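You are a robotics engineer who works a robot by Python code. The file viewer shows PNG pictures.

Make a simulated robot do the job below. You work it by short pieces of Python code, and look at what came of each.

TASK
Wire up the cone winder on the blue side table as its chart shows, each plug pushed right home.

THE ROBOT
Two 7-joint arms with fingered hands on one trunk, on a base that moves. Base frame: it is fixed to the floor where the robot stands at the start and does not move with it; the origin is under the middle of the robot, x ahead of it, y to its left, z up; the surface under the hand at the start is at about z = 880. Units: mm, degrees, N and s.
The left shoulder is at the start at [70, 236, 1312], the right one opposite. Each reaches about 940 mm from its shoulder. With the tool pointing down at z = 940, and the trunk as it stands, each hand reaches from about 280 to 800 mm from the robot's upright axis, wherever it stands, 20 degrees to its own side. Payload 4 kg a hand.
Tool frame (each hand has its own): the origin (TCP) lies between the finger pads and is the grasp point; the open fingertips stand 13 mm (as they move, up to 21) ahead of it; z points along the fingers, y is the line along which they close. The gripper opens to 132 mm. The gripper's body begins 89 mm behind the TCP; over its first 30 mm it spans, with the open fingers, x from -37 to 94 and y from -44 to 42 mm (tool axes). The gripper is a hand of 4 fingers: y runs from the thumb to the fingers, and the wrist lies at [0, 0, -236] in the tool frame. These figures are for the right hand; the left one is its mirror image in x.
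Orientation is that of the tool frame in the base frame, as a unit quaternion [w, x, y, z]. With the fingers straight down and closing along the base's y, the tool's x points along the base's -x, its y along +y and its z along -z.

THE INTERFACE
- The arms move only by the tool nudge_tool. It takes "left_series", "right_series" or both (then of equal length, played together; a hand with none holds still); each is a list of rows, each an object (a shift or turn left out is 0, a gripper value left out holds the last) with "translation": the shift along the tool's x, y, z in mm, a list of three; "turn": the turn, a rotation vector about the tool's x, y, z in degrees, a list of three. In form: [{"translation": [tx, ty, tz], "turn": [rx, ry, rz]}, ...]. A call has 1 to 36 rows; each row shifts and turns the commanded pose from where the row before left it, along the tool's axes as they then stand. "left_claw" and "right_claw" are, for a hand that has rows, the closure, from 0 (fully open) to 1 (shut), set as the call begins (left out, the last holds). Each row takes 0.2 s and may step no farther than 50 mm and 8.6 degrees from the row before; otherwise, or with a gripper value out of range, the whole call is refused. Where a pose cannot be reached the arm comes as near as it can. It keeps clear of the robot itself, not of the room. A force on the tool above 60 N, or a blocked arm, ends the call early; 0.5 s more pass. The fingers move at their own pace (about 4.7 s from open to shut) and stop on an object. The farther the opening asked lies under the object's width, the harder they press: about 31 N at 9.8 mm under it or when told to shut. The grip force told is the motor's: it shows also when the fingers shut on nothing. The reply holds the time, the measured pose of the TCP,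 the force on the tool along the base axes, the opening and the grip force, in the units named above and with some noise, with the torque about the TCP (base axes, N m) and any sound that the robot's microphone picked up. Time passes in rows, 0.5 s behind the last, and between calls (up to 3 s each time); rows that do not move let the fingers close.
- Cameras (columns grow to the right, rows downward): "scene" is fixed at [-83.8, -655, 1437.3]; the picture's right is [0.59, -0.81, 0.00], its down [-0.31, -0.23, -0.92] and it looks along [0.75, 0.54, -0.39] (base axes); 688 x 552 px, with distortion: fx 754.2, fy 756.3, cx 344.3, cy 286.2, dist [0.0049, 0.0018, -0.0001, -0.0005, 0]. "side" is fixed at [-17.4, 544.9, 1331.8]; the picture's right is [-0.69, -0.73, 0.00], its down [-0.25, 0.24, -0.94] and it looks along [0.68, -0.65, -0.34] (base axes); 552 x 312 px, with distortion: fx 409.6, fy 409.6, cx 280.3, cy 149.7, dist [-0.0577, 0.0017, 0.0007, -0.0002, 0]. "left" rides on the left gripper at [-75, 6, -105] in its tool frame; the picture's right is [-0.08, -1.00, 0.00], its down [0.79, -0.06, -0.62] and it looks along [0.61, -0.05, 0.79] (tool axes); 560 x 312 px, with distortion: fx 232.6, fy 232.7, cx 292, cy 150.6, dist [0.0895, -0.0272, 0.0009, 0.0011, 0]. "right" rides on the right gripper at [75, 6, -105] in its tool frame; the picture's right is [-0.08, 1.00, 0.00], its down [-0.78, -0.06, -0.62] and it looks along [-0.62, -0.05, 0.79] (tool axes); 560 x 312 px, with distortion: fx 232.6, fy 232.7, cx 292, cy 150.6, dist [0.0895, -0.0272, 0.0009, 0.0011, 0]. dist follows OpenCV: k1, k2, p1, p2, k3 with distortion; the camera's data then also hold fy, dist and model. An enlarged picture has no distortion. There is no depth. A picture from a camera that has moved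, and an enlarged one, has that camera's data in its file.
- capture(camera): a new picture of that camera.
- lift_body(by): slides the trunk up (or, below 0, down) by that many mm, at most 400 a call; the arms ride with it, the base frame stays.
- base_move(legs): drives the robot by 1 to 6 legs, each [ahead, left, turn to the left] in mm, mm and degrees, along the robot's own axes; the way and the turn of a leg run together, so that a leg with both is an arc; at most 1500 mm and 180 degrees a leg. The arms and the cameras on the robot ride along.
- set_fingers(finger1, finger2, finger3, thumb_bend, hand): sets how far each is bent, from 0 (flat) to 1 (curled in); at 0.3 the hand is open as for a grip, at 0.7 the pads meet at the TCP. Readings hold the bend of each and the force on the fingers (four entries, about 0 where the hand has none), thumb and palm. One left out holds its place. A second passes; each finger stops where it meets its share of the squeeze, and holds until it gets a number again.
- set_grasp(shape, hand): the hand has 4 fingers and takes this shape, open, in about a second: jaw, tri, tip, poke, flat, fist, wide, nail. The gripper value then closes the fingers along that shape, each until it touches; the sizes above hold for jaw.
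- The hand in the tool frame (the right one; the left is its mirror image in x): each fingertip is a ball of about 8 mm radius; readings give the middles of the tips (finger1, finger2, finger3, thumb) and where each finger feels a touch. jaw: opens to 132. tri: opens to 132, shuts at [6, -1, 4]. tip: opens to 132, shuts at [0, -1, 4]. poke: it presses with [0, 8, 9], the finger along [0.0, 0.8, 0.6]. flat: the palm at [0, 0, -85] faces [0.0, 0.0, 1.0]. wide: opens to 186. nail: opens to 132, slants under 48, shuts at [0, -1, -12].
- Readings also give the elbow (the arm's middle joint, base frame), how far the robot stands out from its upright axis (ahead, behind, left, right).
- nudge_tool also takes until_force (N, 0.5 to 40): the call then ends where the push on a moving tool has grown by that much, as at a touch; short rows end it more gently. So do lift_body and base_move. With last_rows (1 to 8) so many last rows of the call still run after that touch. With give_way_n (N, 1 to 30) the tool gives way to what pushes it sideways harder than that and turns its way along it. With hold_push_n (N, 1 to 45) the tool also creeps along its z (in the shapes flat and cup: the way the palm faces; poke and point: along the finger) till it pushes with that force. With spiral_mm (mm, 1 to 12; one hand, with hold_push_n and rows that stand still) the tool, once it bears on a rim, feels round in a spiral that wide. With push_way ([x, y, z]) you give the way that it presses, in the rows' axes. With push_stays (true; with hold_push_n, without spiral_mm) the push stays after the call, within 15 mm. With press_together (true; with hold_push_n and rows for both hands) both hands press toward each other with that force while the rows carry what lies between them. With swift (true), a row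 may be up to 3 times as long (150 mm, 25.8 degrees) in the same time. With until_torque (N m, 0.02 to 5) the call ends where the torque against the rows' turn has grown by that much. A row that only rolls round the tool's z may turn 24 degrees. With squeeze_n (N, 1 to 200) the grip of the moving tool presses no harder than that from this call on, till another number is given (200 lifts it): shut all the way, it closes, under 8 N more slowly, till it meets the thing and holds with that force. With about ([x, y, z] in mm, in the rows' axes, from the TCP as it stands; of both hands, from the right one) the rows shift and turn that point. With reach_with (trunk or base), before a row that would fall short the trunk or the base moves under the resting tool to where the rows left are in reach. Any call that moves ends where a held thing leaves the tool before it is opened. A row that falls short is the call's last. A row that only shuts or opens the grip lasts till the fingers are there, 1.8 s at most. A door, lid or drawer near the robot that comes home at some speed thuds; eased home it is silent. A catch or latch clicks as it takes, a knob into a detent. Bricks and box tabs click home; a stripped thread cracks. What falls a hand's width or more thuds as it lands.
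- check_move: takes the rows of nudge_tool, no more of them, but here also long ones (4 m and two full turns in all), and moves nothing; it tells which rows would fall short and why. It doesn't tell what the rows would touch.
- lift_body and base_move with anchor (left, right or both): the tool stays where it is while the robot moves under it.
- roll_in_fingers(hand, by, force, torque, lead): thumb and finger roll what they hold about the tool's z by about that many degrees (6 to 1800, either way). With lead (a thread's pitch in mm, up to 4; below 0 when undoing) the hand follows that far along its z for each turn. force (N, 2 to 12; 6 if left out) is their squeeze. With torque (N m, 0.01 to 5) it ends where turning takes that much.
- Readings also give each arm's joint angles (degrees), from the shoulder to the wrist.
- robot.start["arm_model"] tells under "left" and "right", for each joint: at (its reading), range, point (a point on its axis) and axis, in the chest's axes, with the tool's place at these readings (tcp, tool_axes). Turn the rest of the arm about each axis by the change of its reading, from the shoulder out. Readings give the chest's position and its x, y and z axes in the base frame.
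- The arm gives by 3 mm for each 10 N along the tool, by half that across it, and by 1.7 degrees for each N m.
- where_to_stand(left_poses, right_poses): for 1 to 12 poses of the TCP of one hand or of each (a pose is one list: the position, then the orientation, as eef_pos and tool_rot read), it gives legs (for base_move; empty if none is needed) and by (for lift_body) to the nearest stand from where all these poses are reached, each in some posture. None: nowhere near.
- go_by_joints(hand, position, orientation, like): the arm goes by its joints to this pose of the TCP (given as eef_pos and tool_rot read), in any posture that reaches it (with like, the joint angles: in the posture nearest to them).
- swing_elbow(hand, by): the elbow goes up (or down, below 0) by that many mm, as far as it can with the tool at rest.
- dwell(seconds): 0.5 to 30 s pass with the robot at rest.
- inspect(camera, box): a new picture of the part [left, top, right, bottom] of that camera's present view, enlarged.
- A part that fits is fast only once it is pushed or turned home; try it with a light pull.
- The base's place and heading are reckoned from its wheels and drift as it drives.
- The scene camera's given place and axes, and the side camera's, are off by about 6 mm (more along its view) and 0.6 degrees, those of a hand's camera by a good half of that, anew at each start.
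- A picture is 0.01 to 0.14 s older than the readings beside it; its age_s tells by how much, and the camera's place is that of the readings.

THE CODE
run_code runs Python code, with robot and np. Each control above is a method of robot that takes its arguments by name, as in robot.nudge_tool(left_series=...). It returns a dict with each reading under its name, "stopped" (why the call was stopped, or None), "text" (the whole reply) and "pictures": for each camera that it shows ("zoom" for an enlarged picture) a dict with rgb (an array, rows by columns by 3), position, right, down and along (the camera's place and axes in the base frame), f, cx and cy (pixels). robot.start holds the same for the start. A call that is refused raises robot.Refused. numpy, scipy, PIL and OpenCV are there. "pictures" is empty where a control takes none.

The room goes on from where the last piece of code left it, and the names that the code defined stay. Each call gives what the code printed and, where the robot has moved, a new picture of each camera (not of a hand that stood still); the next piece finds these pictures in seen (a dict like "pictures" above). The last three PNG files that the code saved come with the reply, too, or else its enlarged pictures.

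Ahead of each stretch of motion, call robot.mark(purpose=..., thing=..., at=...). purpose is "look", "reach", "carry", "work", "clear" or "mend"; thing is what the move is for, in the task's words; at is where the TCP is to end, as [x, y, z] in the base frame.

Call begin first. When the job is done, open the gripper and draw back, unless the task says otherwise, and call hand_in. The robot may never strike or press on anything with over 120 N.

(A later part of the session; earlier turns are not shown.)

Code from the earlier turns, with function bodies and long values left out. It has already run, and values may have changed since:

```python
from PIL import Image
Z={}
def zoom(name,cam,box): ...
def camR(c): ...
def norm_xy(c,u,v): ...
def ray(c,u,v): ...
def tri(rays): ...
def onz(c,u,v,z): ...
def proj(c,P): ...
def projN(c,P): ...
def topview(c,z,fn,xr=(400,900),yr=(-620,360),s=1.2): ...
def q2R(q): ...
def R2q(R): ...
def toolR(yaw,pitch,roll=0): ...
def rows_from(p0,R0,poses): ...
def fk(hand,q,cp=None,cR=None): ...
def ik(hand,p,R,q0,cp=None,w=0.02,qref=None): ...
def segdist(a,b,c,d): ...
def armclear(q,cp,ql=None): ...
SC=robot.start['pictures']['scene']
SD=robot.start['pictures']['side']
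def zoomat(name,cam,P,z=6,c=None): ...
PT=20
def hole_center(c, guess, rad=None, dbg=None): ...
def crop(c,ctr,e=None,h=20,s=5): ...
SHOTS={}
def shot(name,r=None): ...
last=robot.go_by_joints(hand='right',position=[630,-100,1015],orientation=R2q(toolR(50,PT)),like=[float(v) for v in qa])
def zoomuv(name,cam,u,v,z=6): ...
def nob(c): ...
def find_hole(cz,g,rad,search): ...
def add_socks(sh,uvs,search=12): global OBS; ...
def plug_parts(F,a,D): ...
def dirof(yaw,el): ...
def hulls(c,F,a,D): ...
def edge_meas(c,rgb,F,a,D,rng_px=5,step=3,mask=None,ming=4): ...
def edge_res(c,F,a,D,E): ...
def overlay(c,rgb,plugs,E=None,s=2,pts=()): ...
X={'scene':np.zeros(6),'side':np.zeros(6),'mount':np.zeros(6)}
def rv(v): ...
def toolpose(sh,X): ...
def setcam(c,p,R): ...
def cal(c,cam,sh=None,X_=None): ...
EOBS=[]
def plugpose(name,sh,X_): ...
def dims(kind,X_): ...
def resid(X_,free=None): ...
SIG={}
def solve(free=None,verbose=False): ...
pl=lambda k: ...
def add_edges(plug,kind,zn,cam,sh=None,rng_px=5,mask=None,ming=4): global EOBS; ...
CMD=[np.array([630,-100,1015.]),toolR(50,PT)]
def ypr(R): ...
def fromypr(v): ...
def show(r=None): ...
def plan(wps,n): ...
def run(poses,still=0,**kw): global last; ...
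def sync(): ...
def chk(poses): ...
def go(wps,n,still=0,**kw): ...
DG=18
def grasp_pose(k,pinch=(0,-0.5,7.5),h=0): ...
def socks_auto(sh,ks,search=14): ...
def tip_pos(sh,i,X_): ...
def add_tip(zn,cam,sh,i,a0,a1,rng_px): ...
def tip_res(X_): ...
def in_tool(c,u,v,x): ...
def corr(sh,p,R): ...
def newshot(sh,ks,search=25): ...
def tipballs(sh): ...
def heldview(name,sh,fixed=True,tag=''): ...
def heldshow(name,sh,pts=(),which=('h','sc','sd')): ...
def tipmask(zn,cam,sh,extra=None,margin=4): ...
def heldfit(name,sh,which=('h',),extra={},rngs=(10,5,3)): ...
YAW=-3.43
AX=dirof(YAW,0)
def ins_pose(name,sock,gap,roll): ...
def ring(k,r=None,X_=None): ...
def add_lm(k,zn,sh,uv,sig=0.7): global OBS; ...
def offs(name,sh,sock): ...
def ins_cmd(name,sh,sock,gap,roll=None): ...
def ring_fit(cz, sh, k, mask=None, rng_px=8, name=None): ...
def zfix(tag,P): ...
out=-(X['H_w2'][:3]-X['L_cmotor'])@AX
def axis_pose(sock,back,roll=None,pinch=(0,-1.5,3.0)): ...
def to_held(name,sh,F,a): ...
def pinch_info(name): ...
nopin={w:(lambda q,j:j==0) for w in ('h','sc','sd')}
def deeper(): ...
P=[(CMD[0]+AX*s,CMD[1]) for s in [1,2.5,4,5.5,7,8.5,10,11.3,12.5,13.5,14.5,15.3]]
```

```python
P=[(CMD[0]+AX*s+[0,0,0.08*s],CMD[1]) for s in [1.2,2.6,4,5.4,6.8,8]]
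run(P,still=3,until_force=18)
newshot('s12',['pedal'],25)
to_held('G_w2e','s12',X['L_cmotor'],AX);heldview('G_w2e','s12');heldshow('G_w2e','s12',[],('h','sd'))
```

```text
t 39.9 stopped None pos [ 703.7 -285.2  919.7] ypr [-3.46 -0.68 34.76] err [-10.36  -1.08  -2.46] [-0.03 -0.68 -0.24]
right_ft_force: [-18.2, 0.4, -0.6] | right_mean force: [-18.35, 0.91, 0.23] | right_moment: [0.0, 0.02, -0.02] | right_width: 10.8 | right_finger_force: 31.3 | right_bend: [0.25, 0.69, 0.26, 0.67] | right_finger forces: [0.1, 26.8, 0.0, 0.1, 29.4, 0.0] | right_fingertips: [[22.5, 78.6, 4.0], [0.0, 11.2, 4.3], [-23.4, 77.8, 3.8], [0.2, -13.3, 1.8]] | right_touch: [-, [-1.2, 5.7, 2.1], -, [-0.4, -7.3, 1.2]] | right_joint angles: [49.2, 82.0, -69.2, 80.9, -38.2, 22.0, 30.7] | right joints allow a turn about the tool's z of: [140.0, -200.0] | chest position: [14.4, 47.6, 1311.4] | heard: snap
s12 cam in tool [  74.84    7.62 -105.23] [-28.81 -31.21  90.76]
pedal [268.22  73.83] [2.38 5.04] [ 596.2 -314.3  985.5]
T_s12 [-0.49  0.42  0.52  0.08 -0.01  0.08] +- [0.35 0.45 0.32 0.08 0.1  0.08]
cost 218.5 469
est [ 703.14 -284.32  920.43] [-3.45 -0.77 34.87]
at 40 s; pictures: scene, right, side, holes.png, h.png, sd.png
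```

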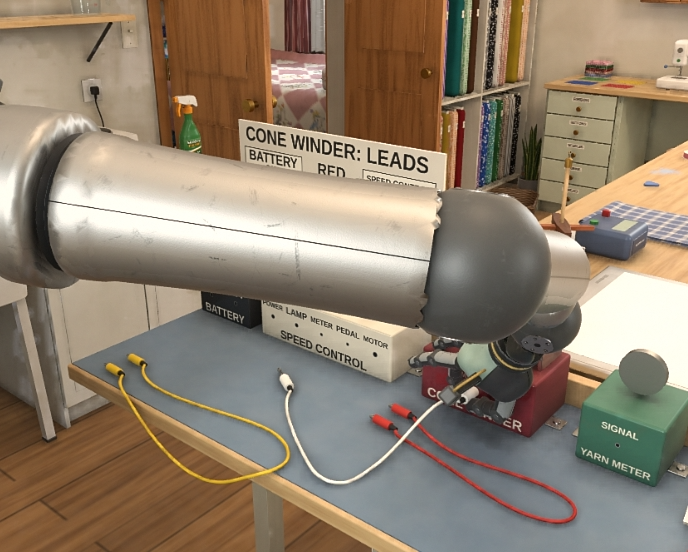

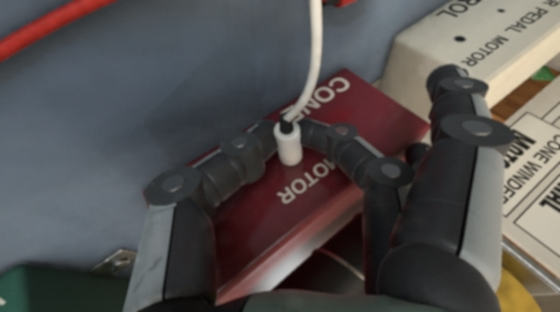

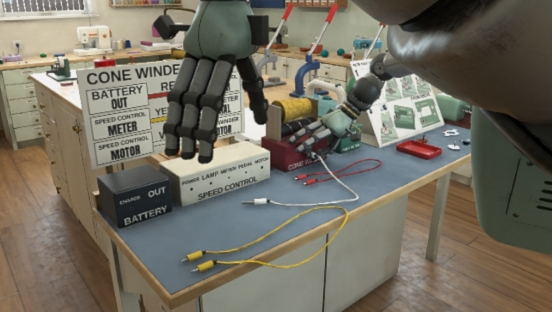

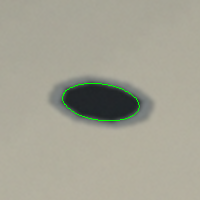

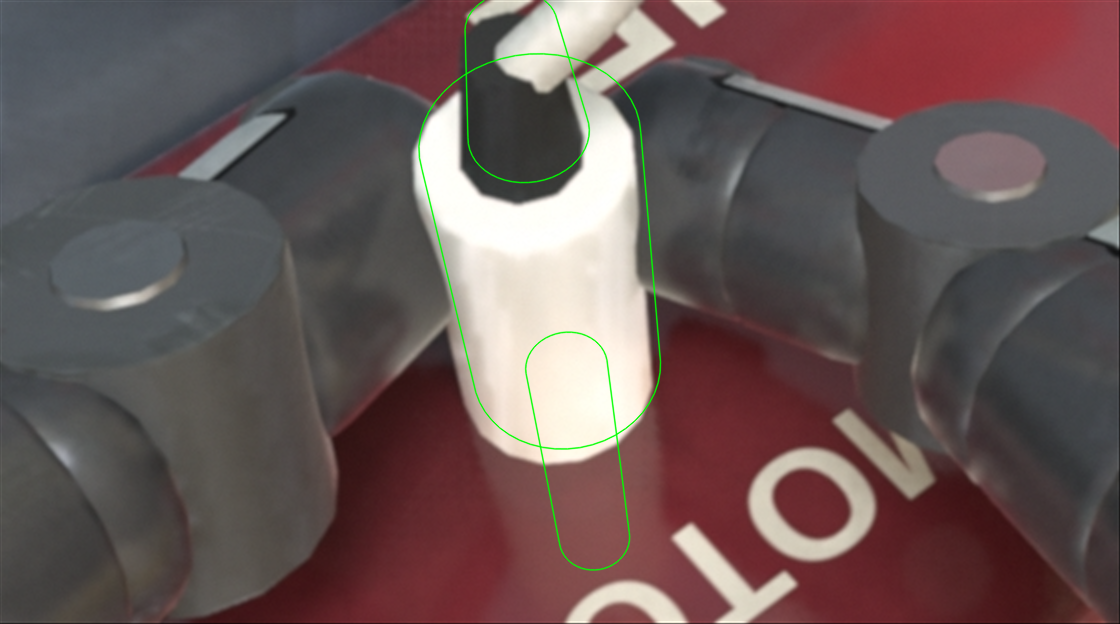

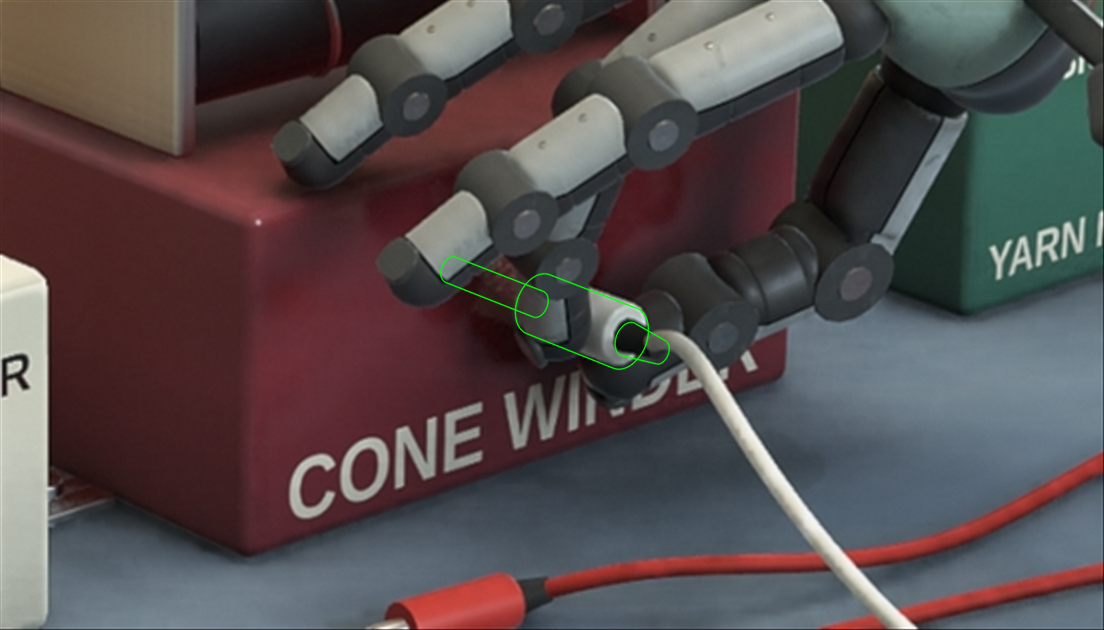

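```python
P=[(CMD[0]-AX*s-[0,0,0.05*s],CMD[1]) for s in [2,5.5,9,11.5,12.8]]
run(P,still=2)
zfix('s13',X['L_cmotor']-AX*20)
X['H_w2']=np.r_[X['L_cmotor'],YAW,0];EOBS=[o for o in EOBS if o['plug']!='H_w2']
heldshow('H_w2','s13',[],('sc','sd'))
zoomat('w1_sc','scene',X['P_w1'][:3],c=dict(cal(SC,'scene'),rgb=SC['rgb']));zoomat('w1_sd','side',X['P_w1'][:3],c=dict(cal(SD,'side'),rgb=SD['rgb']))
Image.fromarray(overlay(cal(Z['w1_sd'],'side'),Z['w1_sd']['rgb'],[pl('w1')])).save('a.png')
```

```text
t 41.3 stopped None pos [ 701.4 -283.   920.7] ypr [-3.71  0.11 34.81] err [ 0.12  0.35 -0.82] [-0.28  0.11 -0.19]
right_ft_force: [1.2, 0.4, -0.6] | right_mean force: [0.93, -0.3, -0.32] | right_moment: [0.02, 0.0, 0.02] | right_width: 10.7 | right_finger_force: 30.6 | right_bend: [0.25, 0.69, 0.26, 0.67] | right_finger forces: [0.0, 26.3, 0.0, 0.0, 28.8, 0.0] | right_fingertips: [[22.5, 78.6, 4.0], [0.0, 11.2, 4.3], [-23.4, 77.8, 3.8], [0.2, -13.3, 1.8]] | right_touch: [-, [-1.1, 6.0, 1.5], -, [-1.8, -6.8, 1.2]] | right_joint angles: [47.9, 83.6, -69.2, 83.3, -35.7, 21.3, 31.9] | right joints allow a turn about the tool's z of: [140.0, -200.0] | chest position: [18.9, 47.4, 1311.9]
at 41 s; pictures: scene, side, sc.png, sd.png, a.png
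```

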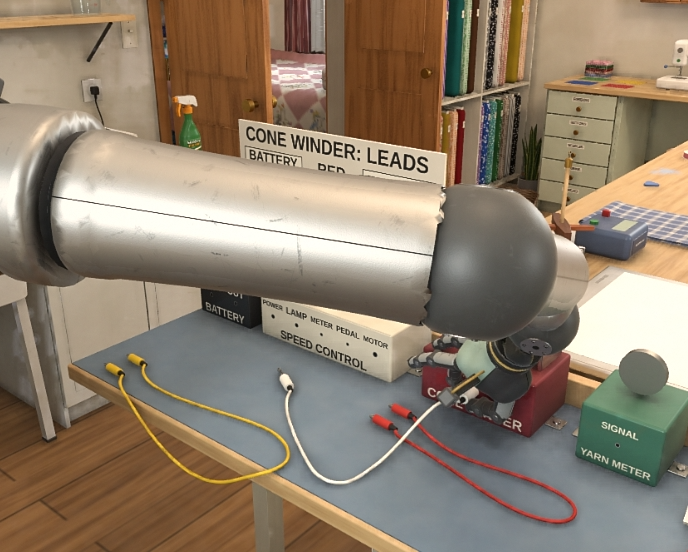

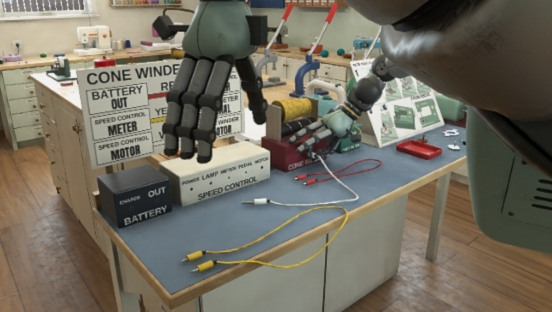

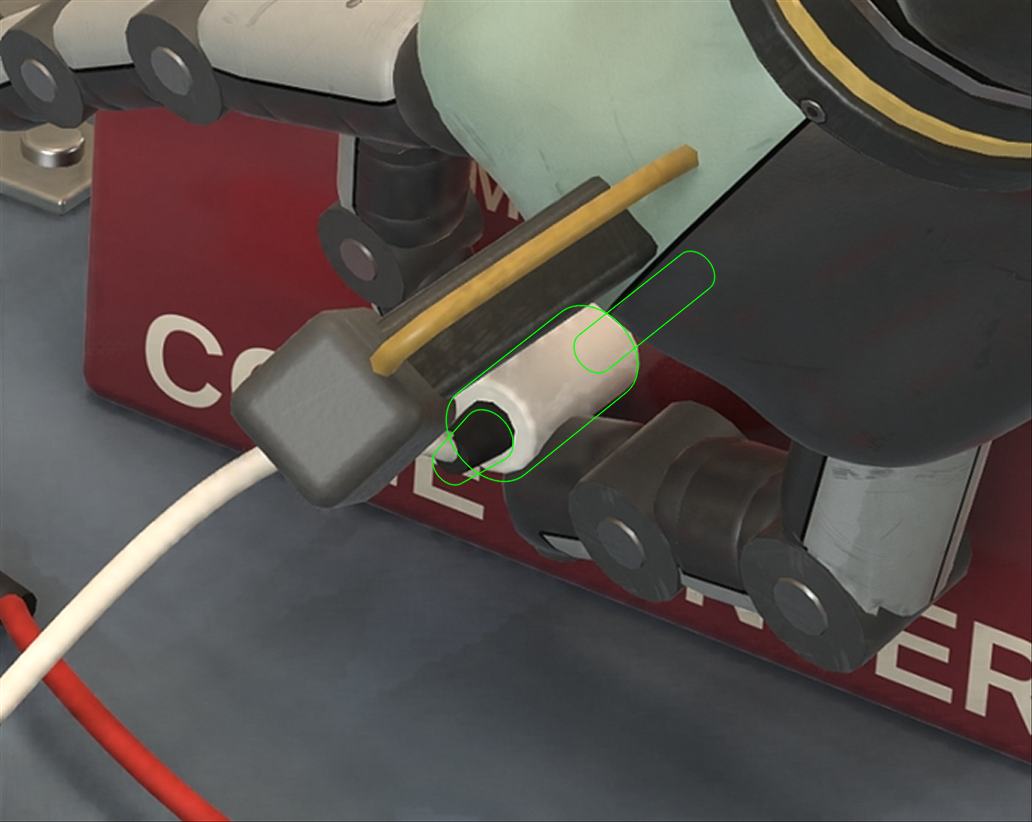

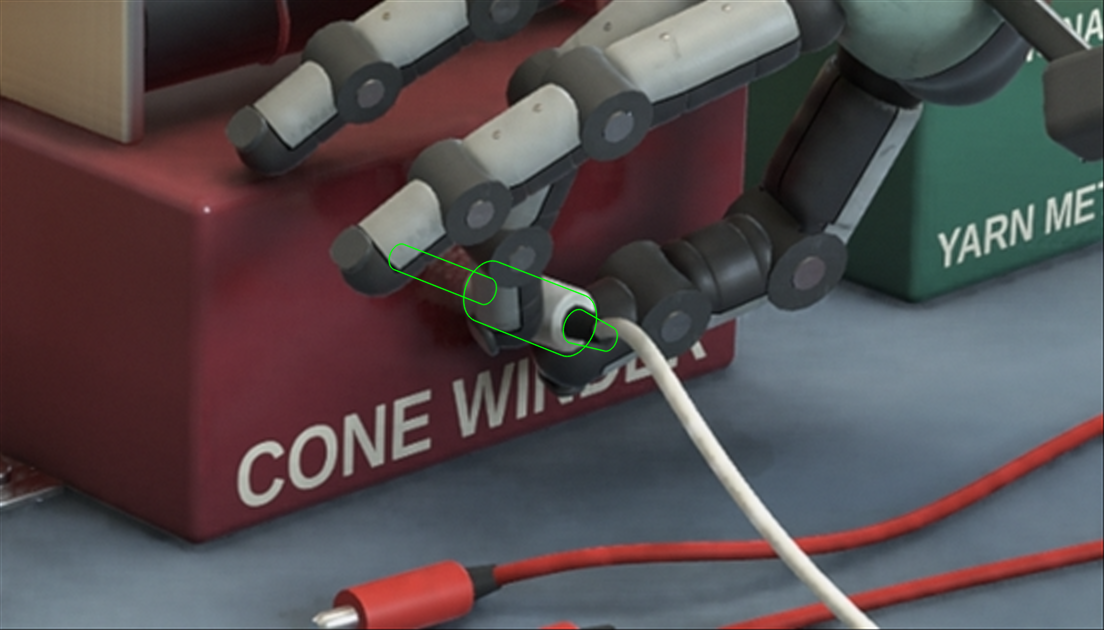

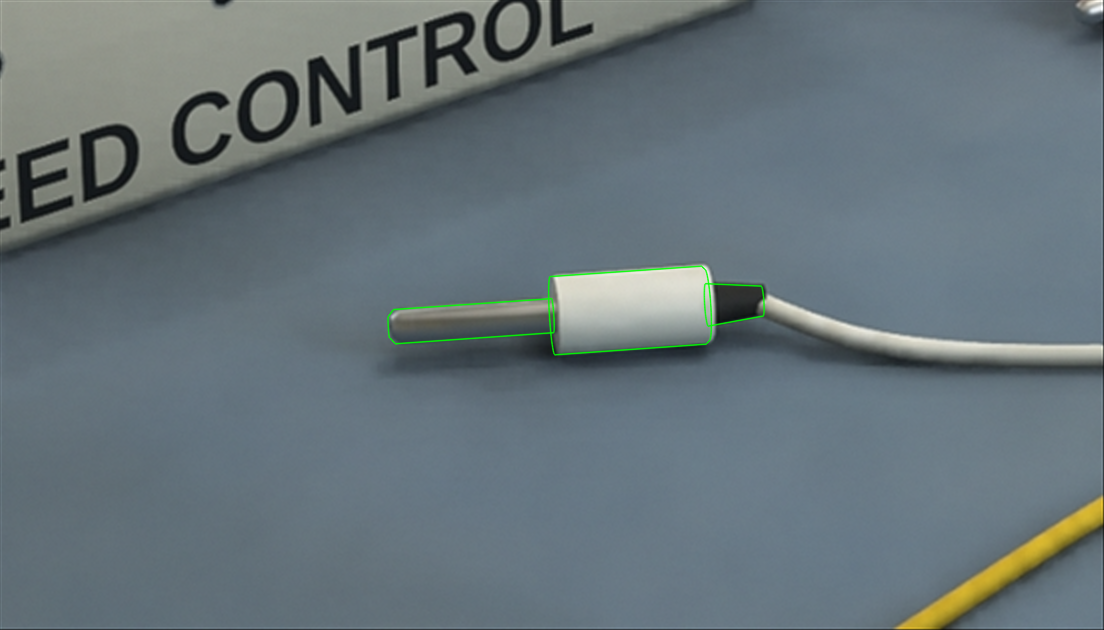

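```python
run([(CMD[0]-AX*s,CMD[1]) for s in [1.2,2.3]],still=2)
fx=np.array(last['right_mean force'])@AX;print('pull',fx)
assert fx>2.5
def refit_table(k,tag,rngs=(8,4,3),cams=('sc','sd'),masks={}):
    global EOBS
    nm='Q_'+k
    if nm not in X: X[nm]=X['P_'+k].copy()
    EOBS=[o for o in EOBS if o['plug']!=nm]
    F,a=plugpose(nm,None,X);zfix(tag,F-a*10)
    for rg in rngs:
        for w in cams: add_edges(nm,k[0],tag+'_'+w,{'sc':'scene','sd':'side'}[w],None,rg,mask=masks.get(w))
        solve([nm])
    print(nm,X[nm],'+-',SIG[nm],'was',X['P_'+k])
def grasp_pose(k,pinch=(0,-1.4,4.0),h=0):
    v=X.get('Q_'+k,X['P_'+k]);F,a=v[:3],dirof(v[3],0);R=toolR(v[3],PT)
    return F-a*DG+[0,0,h]-R@np.array(pinch),R
refit_table('w1','w1b')
DG=19
def leave_and_go(wps,n,relax=3.5,claw=0.83):
    c0=CMD[0]+AX*relax;R0=CMD[1];up=-deeper()
    pre=[(CMD[0]+AX*relax*0.7,R0),(c0,R0),(c0,R0)]
    keep=CMD[0];CMD[0]=c0
    P=plan([(c0+up*18-AX*2,R0),(c0+up*32+[0,0,18]-AX*22,fromypr(ypr(R0)+[2,0,-3]))]+wps,n);CMD[0]=keep
    assert chk(pre+P)
    k=3+next(i for i,(p,_) in enumerate(P) if np.linalg.norm(p-c0)>45)
    return pre+P,k
g,R=grasp_pose('w1',h=22)
P,k=leave_and_go([([650,-180,990],fromypr([25,0,15])),(g+[0,-12,25],fromypr(ypr(R)+[-3,0,1])),(g,R)],20)
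robot.mark(purpose='reach',thing='second white plug',at=[float(v) for v in grasp_pose('w1',h=3)[0]])
run(P,right_claw=0.83)
```

```text
t 42.2 stopped None pos [ 701.1 -283.   921.1] ypr [-3.69  0.12 34.92] err [ 2.11  0.22 -0.42] [-0.26  0.12 -0.08]
right_ft_force: [7.1, -0.9, -1.2] | right_mean force: [6.24, 0.28, -1.0] | right_moment: [0.01, -0.02, 0.0] | right_width: 10.6 | right_finger_force: 31.2 | right_bend: [0.25, 0.69, 0.26, 0.67] | right_finger forces: [0.0, 25.9, 0.0, 0.0, 28.9, 0.0] | right_fingertips: [[22.5, 78.6, 4.0], [0.0, 11.2, 4.3], [-23.4, 77.8, 3.8], [0.2, -13.3, 1.8]] | right_touch: [-, [-1.3, 6.2, 2.4], -, [-1.5, -6.7, 1.0]] | right_joint angles: [47.7, 83.9, -69.2, 83.9, -35.2, 21.1, 32.1] | right joints allow a turn about the tool's z of: [140.0, -200.0] | chest position: [20.2, 47.7, 1311.6]
pull 6.212069771346046
cost 266.4 720
cost 231.9 716
cost 228.2 713
Q_w1 [644.95 -17.72 886.57  55.97  -0.18] +- [0.14 0.13 0.09 0.17 0.19] was [645.47 -17.29 886.42  55.21  -0.18]
every row is in reach
t 47.9 stopped None pos [633.3 -34.  911.1] ypr [55.47 -0.21  0.27] err [ 0.91 -0.18 -1.23] [-0.5  -0.21  0.27]
right_ft_force: [-0.3, 0.2, 0.0] | right_moment: [0.0, 0.01, -0.01] | right_width: 22.3 | right_finger_force: 0.1 | right_bend: [0.01, 0.63, 0.01, 0.63] | right_finger forces: [0.1, 0.0, 0.0, 0.1, 0.1, 0.1] | right_fingertips: [[22.8, 101.9, -11.9], [-0.1, 18.8, 5.4], [-22.6, 102.0, -12.1], [0.0, -20.2, 2.5]] | right_joint angles: [60.9, 57.0, -68.7, 101.3, -68.8, -15.9, -2.3] | right joints allow a turn about the tool's z of: [180.0, -170.0] | chest position: [17.8, 49.2, 1311.9]
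at 48 s; pictures: scene, right, side, 176_zoom.png, 177_zoom.png
```

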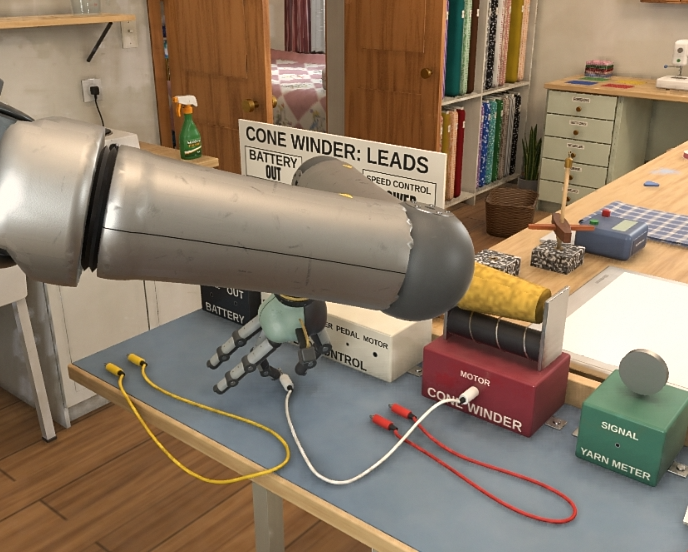

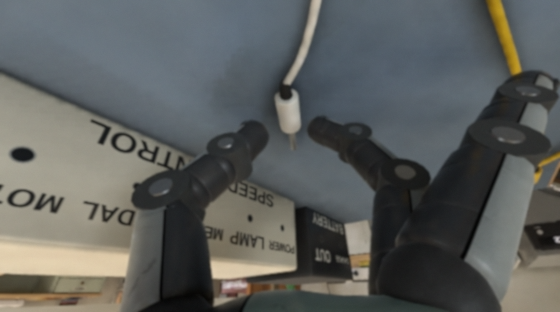

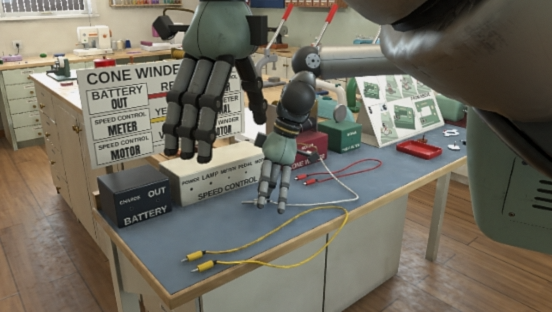

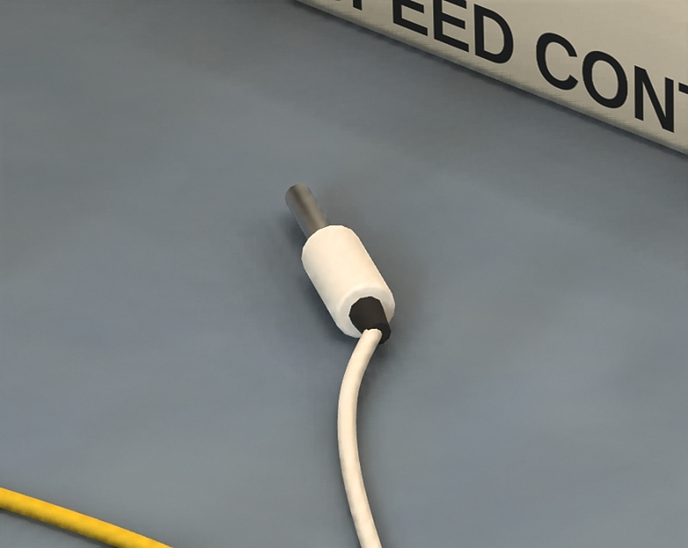

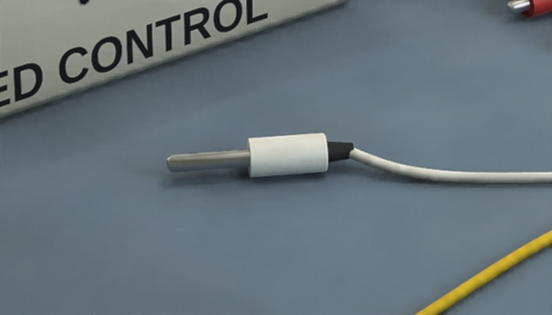

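```python
newshot('s14',['smotor','lamp','power'],30)
g,R=corr('s14',*grasp_pose('w1',h=0.2));print(g,ypr(R))
go([(g,R)],7,still=2,right_claw=0.85)
```

```text
s14 cam in tool [  74.72    6.16 -104.97] [-28.73 -31.11  90.52]
smotor [155.65 152.38] [ 6.95 10.88] [ 568.5 -117.9  984.6]
lamp [284.95 152.79] [4.46 6.54] [ 568.5 -117.9  984.6]
power [281.13 150.92] [3.85 6.62] [ 568.5 -117.9  984.6]
T_s14 [-0.01 -0.87  0.72  0.07 -0.06 -0.05] +- [0.16 0.13 0.18 0.04 0.09 0.08]
cost 225.1 481
est [633.3  -34.94 911.61] [55.4  -0.21  0.21]
[631.48 -32.69 891.24] [56.53  0.21 -0.21]
every row is in reach
t 49.8 stopped None pos [632.8 -32.9 895.5] ypr [55.68  0.13 -0.87] err [ 1.32 -0.21  4.26] [-0.85 -0.09 -0.66]
right_ft_force: [-0.2, -1.4, 11.0] | right_mean force: [0.49, -1.65, 10.44] | right_moment: [-0.11, -0.12, -0.01] | right_width: 20.6 | right_finger_force: 0.0 | right_bend: [0.01, 0.64, 0.01, 0.64] | right_finger forces: [0.1, 2.2, 0.1, 0.0, 8.0, 0.0] | right_fingertips: [[22.8, 101.9, -11.9], [0.0, 18.4, 5.3], [-23.3, 102.8, -12.4], [0.2, -20.5, 3.9]] | right_touch: [-, [5.1, 16.5, 14.1], -, [5.5, -22.2, 14.5]] | right_joint angles: [59.0, 56.7, -69.5, 100.8, -65.8, -17.8, -4.4] | right joints allow a turn about the tool's z of: [180.0, -170.0] | chest position: [17.5, 49.9, 1312.7]
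at 50 s; pictures: scene, right, side, holes.png
```

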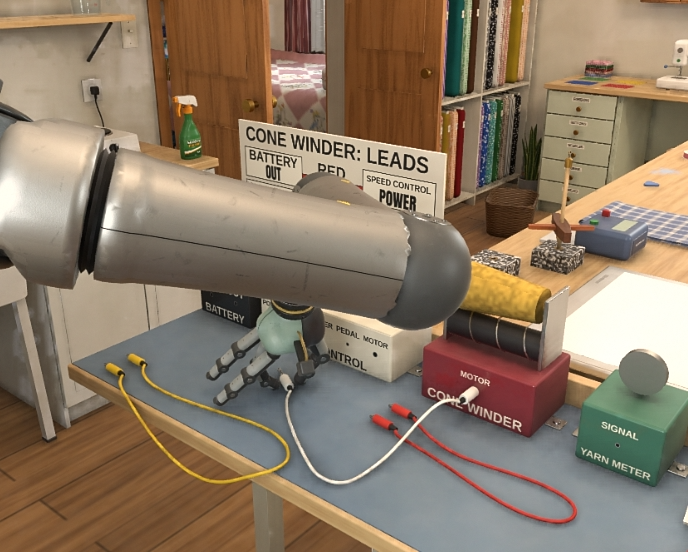

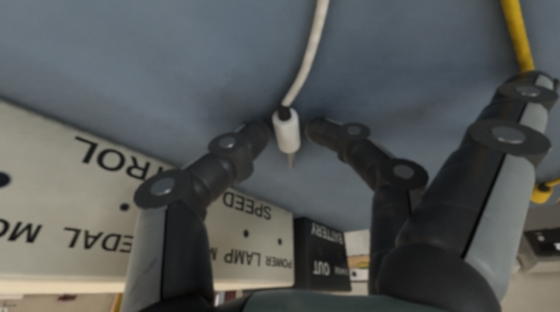

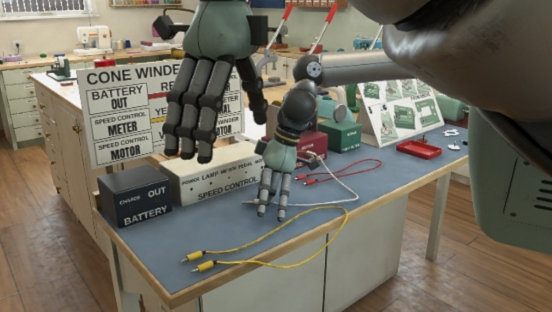

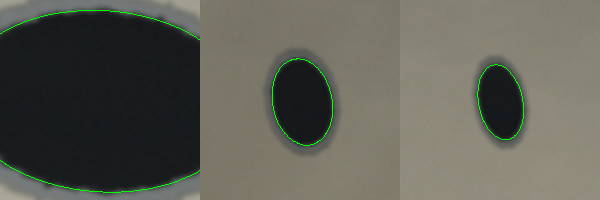

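```python
run([],still=7,right_claw=1.0,squeeze_n=200)
```

```text
t 52.5 stopped None pos [633.3 -32.5 895.1] ypr [56.21  0.25 -0.24] err [1.82 0.19 3.86] [-0.32  0.04 -0.02]
right_ft_force: [2.9, -1.7, 7.7] | right_mean force: [2.54, -2.07, 9.62] | right_moment: [0.0, 0.09, -0.03] | right_width: 9.3 | right_finger_force: 31.1 | right_bend: [0.18, 0.7, 0.23, 0.66] | right_finger forces: [1.7, 26.0, 0.0, 0.1, 30.8, 0.0] | right_fingertips: [[22.8, 85.6, -0.4], [0.4, 7.9, 4.6], [-23.0, 80.7, 1.9], [0.6, -13.8, 2.8]] | right_touch: [[24.8, 86.0, 6.0], [1.4, 3.8, 4.7], -, [1.1, -9.3, 5.4]] | right_joint angles: [59.0, 56.6, -69.4, 100.3, -65.8, -17.0, -4.9] | right joints allow a turn about the tool's z of: [180.0, -170.0] | chest position: [18.0, 49.8, 1312.6]
at 53 s; pictures: scene, right, side
```

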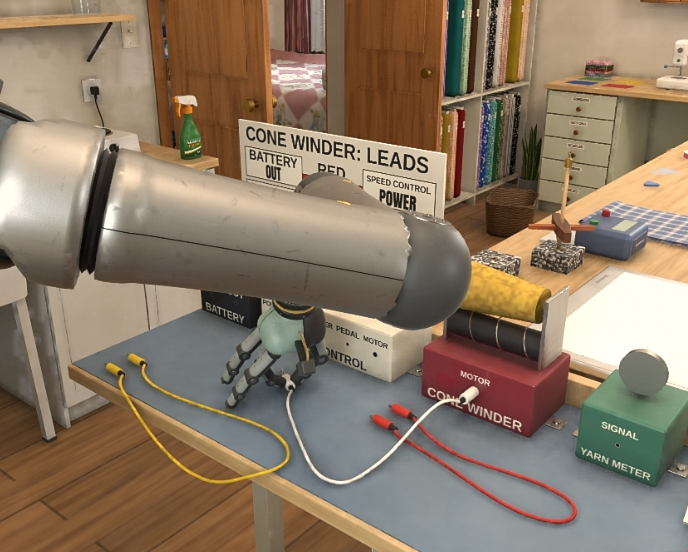

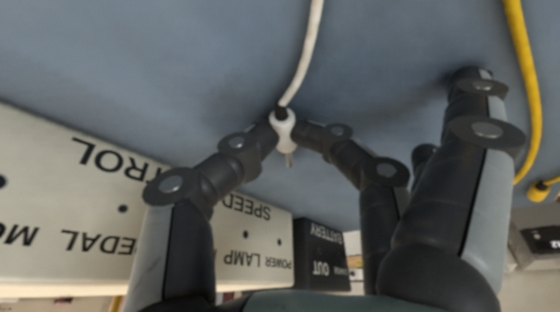

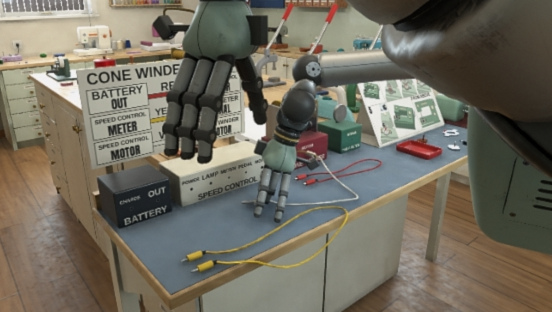

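```python
X['G_w1']=np.array([20,-2.8,-9.0,-0.4,-0.2])
RL=36
p,R=ins_pose('G_w1','smotor',7,RL);print(p,ypr(R))
robot.mark(purpose='carry',thing='white plug to SPEED CONTROL MOTOR',at=[float(v) for v in p])
go([(CMD[0]+[0,0,20],fromypr(ypr(CMD[1])+[0,0,4])),([645,-80,945],fromypr([22,0,25])),(p,R)],16)
newshot('s15',[]);heldview('G_w1','s15');heldfit('G_w1','s15',('h',),rngs=(12,6,3));pinch_info('G_w1')
heldshow('G_w1','s15',[ring('smotor')],('h','sd'))
```

```text
[ 676.14 -119.16  928.11] [-3.22  0.4  36.  ]
every row is in reach
Traceback (most recent call last):
  File "code45", line 6, in <module>
    go([(CMD[0]+[0,0,20],fromypr(ypr(CMD[1])+[0,0,4])),([645,-80,945],fromypr([22,0,25])),(p,R)],16)
    ~~^^^^^^^^^^^^^^^^^^^^^^^^^^^^^^^^^^^^^^^^^^^^^^^^^^^^^^^^^^^^^^^^^^^^^^^^^^^^^^^^^^^^^^^^^^^^^^
  File "code20", line 33, in go
    return run(P,still,**kw)
  File "code20", line 22, in run
    last=robot.nudge_tool(right_series=rows,**kw)
Refused: row 7 steps farther than a row can; nothing moved
at 53 s; pictures: scene, side
```

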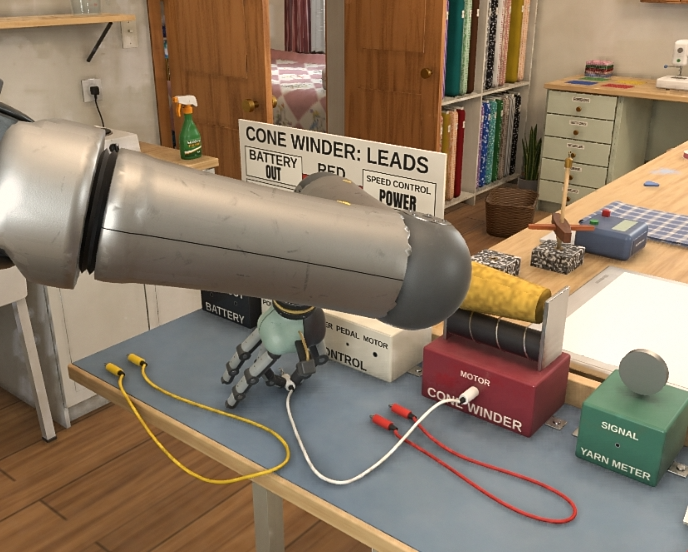

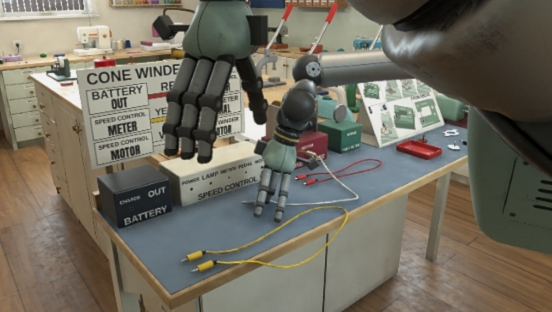

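```python
plan0=plan
def plan(wps,n):
    while True:
        P=plan0(wps,n);rw=rows_from(CMD[0],CMD[1],P)
        if max(np.linalg.norm(r['turn']) for r in rw)<8.2 and max(np.linalg.norm(r['translation']) for r in rw)<47: return P
        n+=1
go([(CMD[0]+[0,0,20],fromypr(ypr(CMD[1])+[0,0,4])),([645,-80,945],fromypr([22,0,25])),(p,R)],18)
newshot('s15',[]);heldview('G_w1','s15');heldfit('G_w1','s15',('h',),rngs=(12,6,3));pinch_info('G_w1')
heldshow('G_w1','s15',[ring('smotor')],('h','sd'))
```

```text
every row is in reach
t 56.7 stopped None pos [ 676.3 -118.7  925.9] ypr [-3.65  0.4  35.77] err [ 0.16  0.46 -2.21] [-0.42  0.01 -0.22]
right_ft_force: [-0.2, 0.5, 0.3] | right_moment: [0.0, 0.02, 0.01] | right_width: 8.4 | right_finger_force: 14.1 | right_bend: [0.26, 0.7, 0.27, 0.66] | right_finger forces: [0.0, 10.3, 0.0, 0.1, 11.3, 0.1] | right_fingertips: [[23.2, 78.4, 2.7], [0.5, 9.7, 5.0], [-22.9, 78.1, 4.4], [0.6, -13.8, 2.8]] | right_touch: [-, [0.9, 3.8, 6.4], -, [1.3, -7.7, 6.0]] | right_joint angles: [40.8, 76.0, -57.8, 102.3, -37.4, -1.0, 43.7] | right joints allow a turn about the tool's z of: [130.0, -220.0] | chest position: [18.2, 48.1, 1311.3]
s15 cam in tool [  75.79    6.61 -105.48] [-29.05 -31.38  90.56]
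est [ 675.88 -118.56  925.95] [-3.75  0.45 35.77]
cost 237.8 595
cost 232.0 597
cost 230.0 599
G_w1 [ 19.8   -2.99 -10.02  -0.07  -0.15] +- [0.63 0.06 0.45 0.1  0.39] tip [ 49.14  -3.02 -10.1 ]
axis crosses the finger plane at tool [ 0.   -2.97 10.61] behind the shoulder by 16.2
at 57 s; pictures: scene, right, side, h.png, sd.png
```

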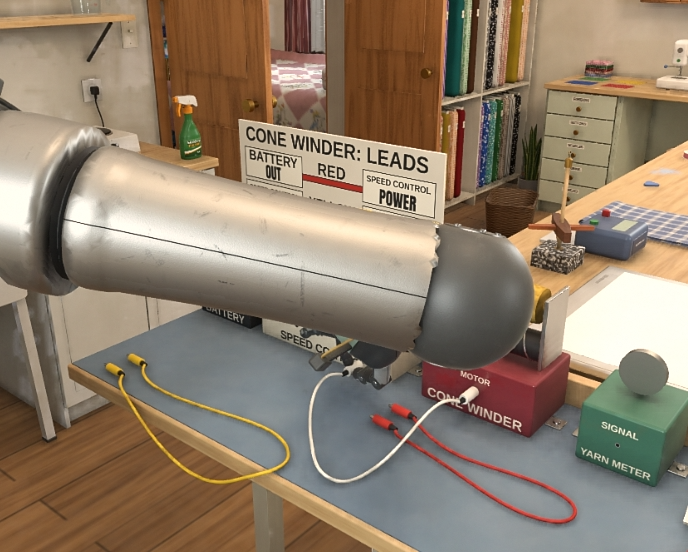

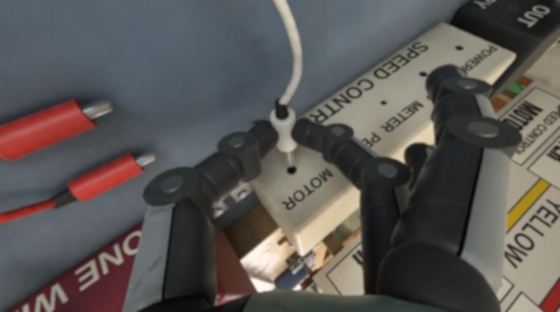

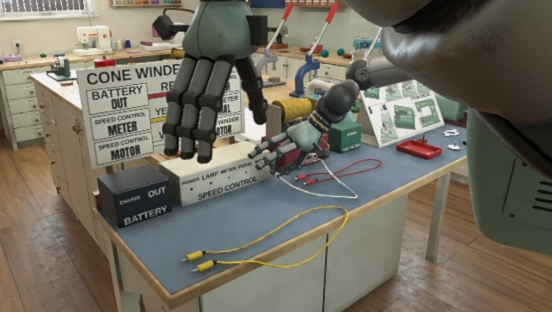

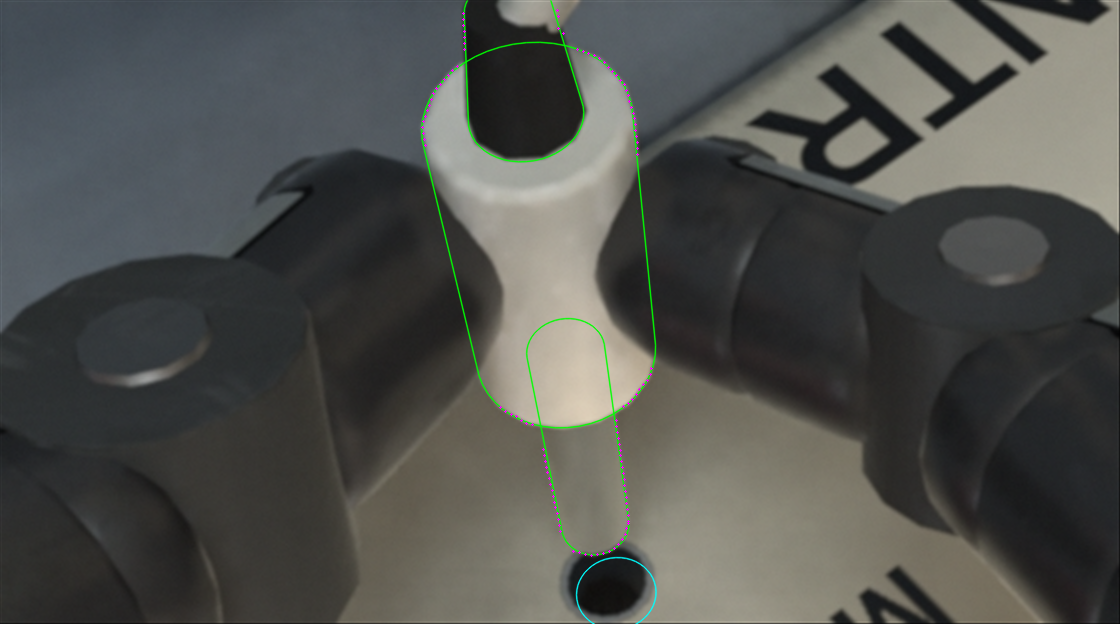

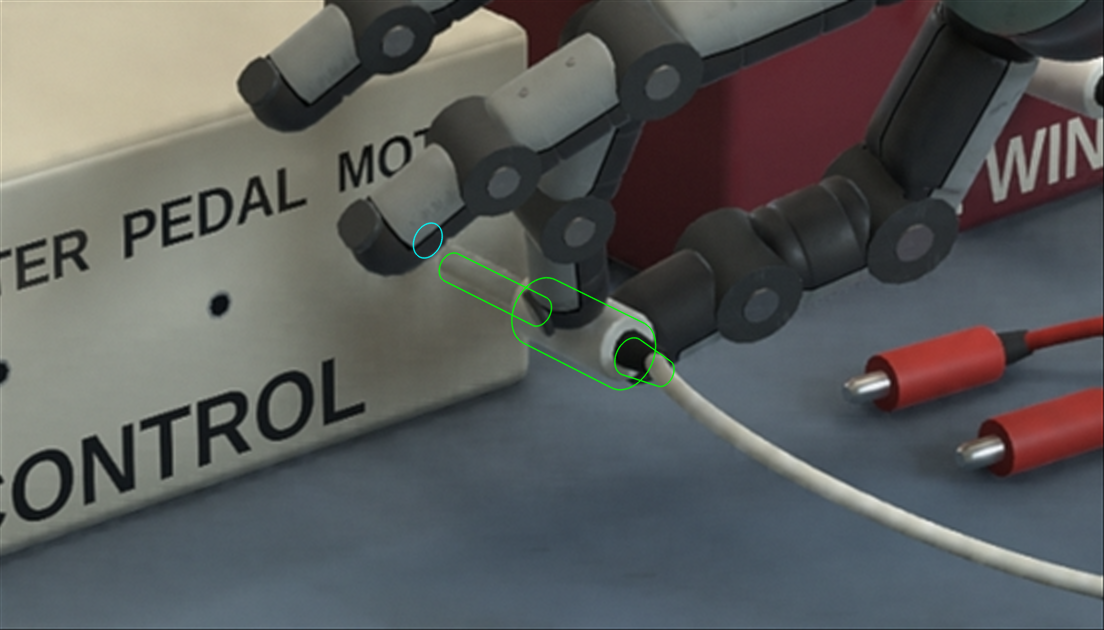

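```python
def heldfit(name,sh,which=('h',),extra={},rngs=(10,5,3),withT=False):
    for rg in rngs:
        for w in which:
            zn=sh+'_'+w;cam={'sc':'scene','sd':'side'}.get(w,'right')
            add_edges(name,name[2],zn,cam,sh,rg if cam=='right' else max(3,rg//2),mask=tipmask(zn,cam,sh,extra.get(w)),ming=3)
        solve([name]+(['T_'+sh] if withT else []))
    v=X[name];D=dims(name[2],X);print(name,v,'+-',SIG[name],'tip',v[:3]+D['Lp']*dirof(v[3],v[4]))
def target_obs(sock,sh,name,rng_px=14):
    uv=projN(cal(SHOTS[sh]['c'],'right',sh),X['L_'+sock]);zoomuv(sh+'_k','right',uv[0],uv[1]-8)
    add_lm(sock,sh+'_k',sh,ring_fit(Z[sh+'_k'],sh,sock,rng_px=rng_px,name=name))
socks_auto('s15',['meter','power'],30);target_obs('smotor','s15','G_w1')
heldfit('G_w1','s15',('h','sd'),{'sd':lambda q,j:j==2},rngs=(8,4,3),withT=True);offs('G_w1','s15','smotor')
heldshow('G_w1','s15',[ring('smotor')],('k','sd','sc'))
```

```text
meter [277.69 148.34] [3.28 4.6 ] [ 566.4 -149.2  988.4]
power [277.95 149.79] [3.96 7.09] [ 566.4 -149.2  988.4]
ring shift [-7.12 -9.35] dr -0.26153966055539 n 38
T_s15 [ 0.59  0.08  1.17 -0.02 -0.05 -0.06] +- [0.25 0.09 0.16 0.04 0.1  0.06]
cost 233.6 493
cost 246.5 641
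cost 244.3 642
cost 245.8 644
G_w1 [19.17 -2.94 -9.55 -0.1  -0.4 ] +- [0.29 0.05 0.2  0.1  0.23] tip [48.5  -2.99 -9.76]
tip (along,left,up) [-7.55  0.53 -1.4 ] shoulder [-36.88   0.65  -1.45] ang [-0.23  0.1 ]
at 57 s; pictures: k.png, sd.png, sc.png
```

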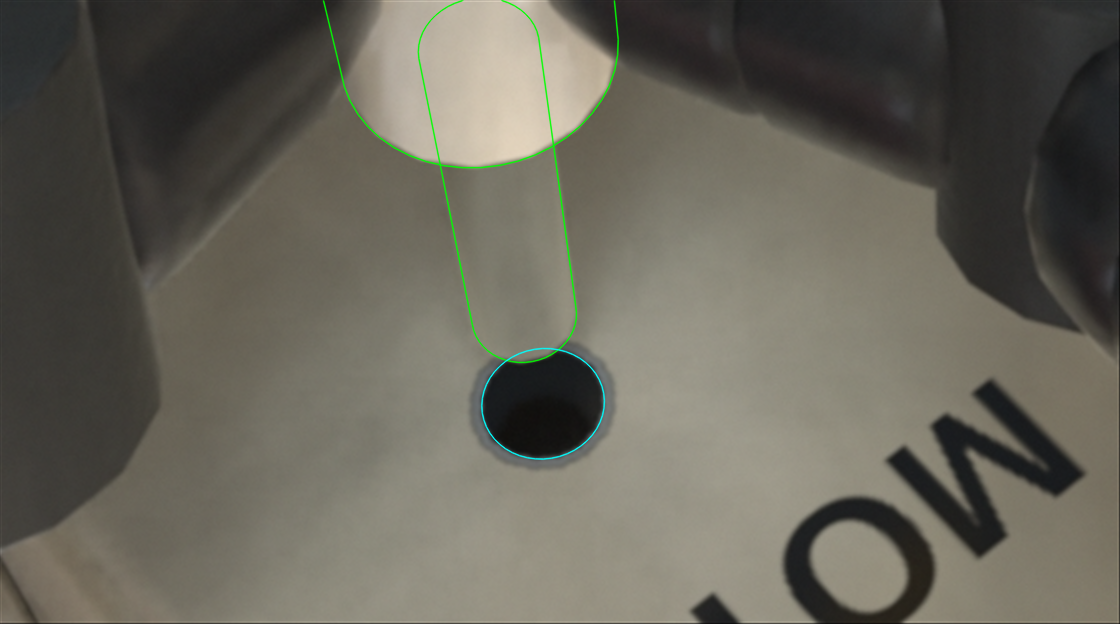

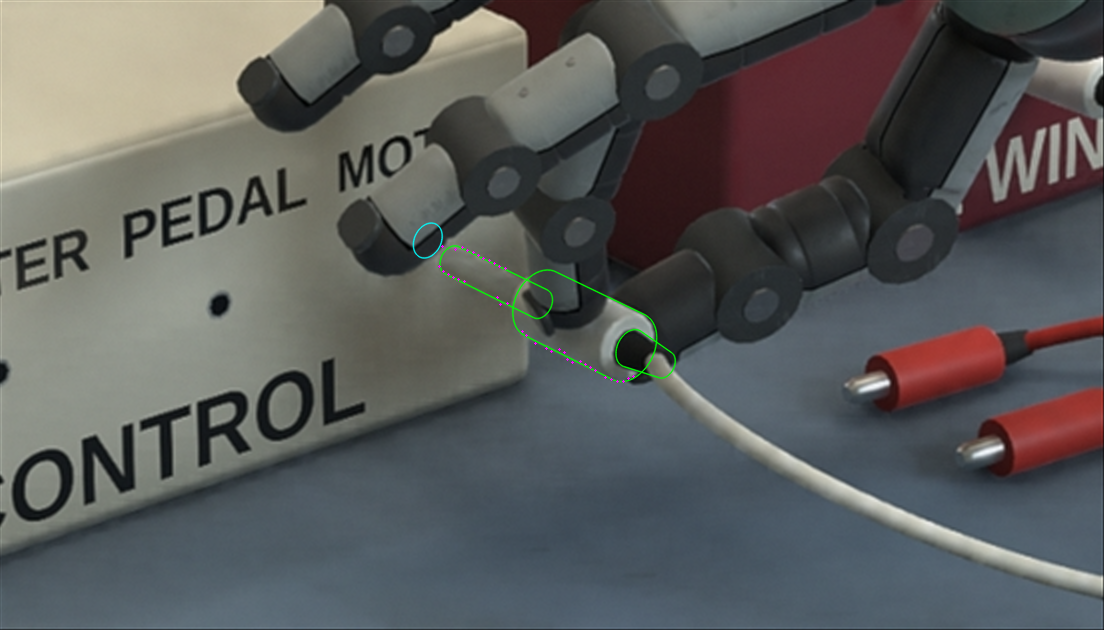

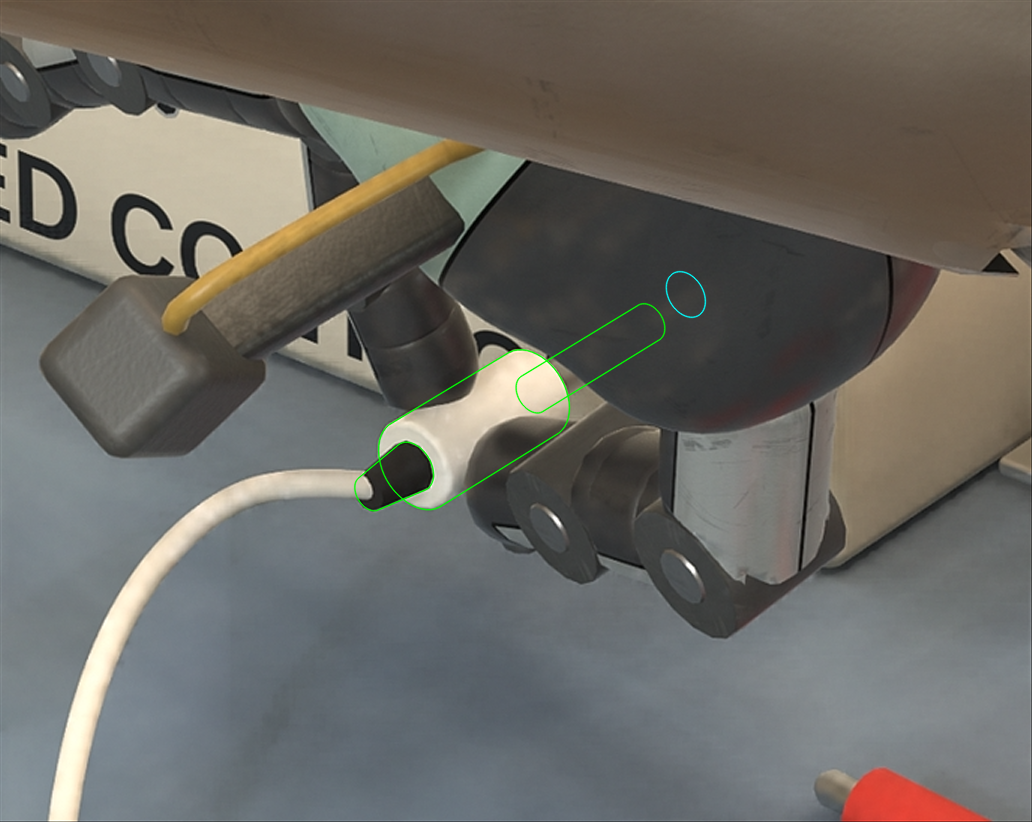

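```python
robot.mark(purpose='work',thing='white plug into SPEED CONTROL MOTOR',at=[float(v) for v in axis_pose('smotor',20)[0]])
P=[ins_cmd('G_w1','s15','smotor',g) for g in [5.5,3.5,1.8,0.3,-1.2,-3,-5.5,-8,-10.5,-13,-15,-16.5]]
run(P,still=2,until_force=8)
```

```text
t 59.7 stopped None pos [ 700.  -120.8  929.4] ypr [-3.49  0.07 35.96] err [-0.12  0.57 -0.19] [-0.5  -0.23 -0.29]
right_ft_force: [-4.3, -0.4, -0.5] | right_mean force: [-2.66, -0.25, -0.27] | right_moment: [-0.01, 0.05, 0.02] | right_width: 7.9 | right_finger_force: 27.3 | right_bend: [0.25, 0.7, 0.25, 0.67] | right_finger forces: [0.1, 20.3, 0.0, 0.1, 22.3, 0.1] | right_fingertips: [[22.3, 79.2, 2.6], [0.4, 7.7, 4.2], [-23.2, 79.1, 3.0], [-0.3, -13.0, 3.0]] | right_touch: [-, [0.9, 4.3, 6.4], -, [0.6, -8.0, 5.0]] | right_joint angles: [43.4, 72.9, -57.1, 96.4, -41.0, 1.4, 41.4] | right joints allow a turn about the tool's z of: [140.0, -220.0] | chest position: [17.7, 48.1, 1311.3]
at 60 s; pictures: scene, right, side
```

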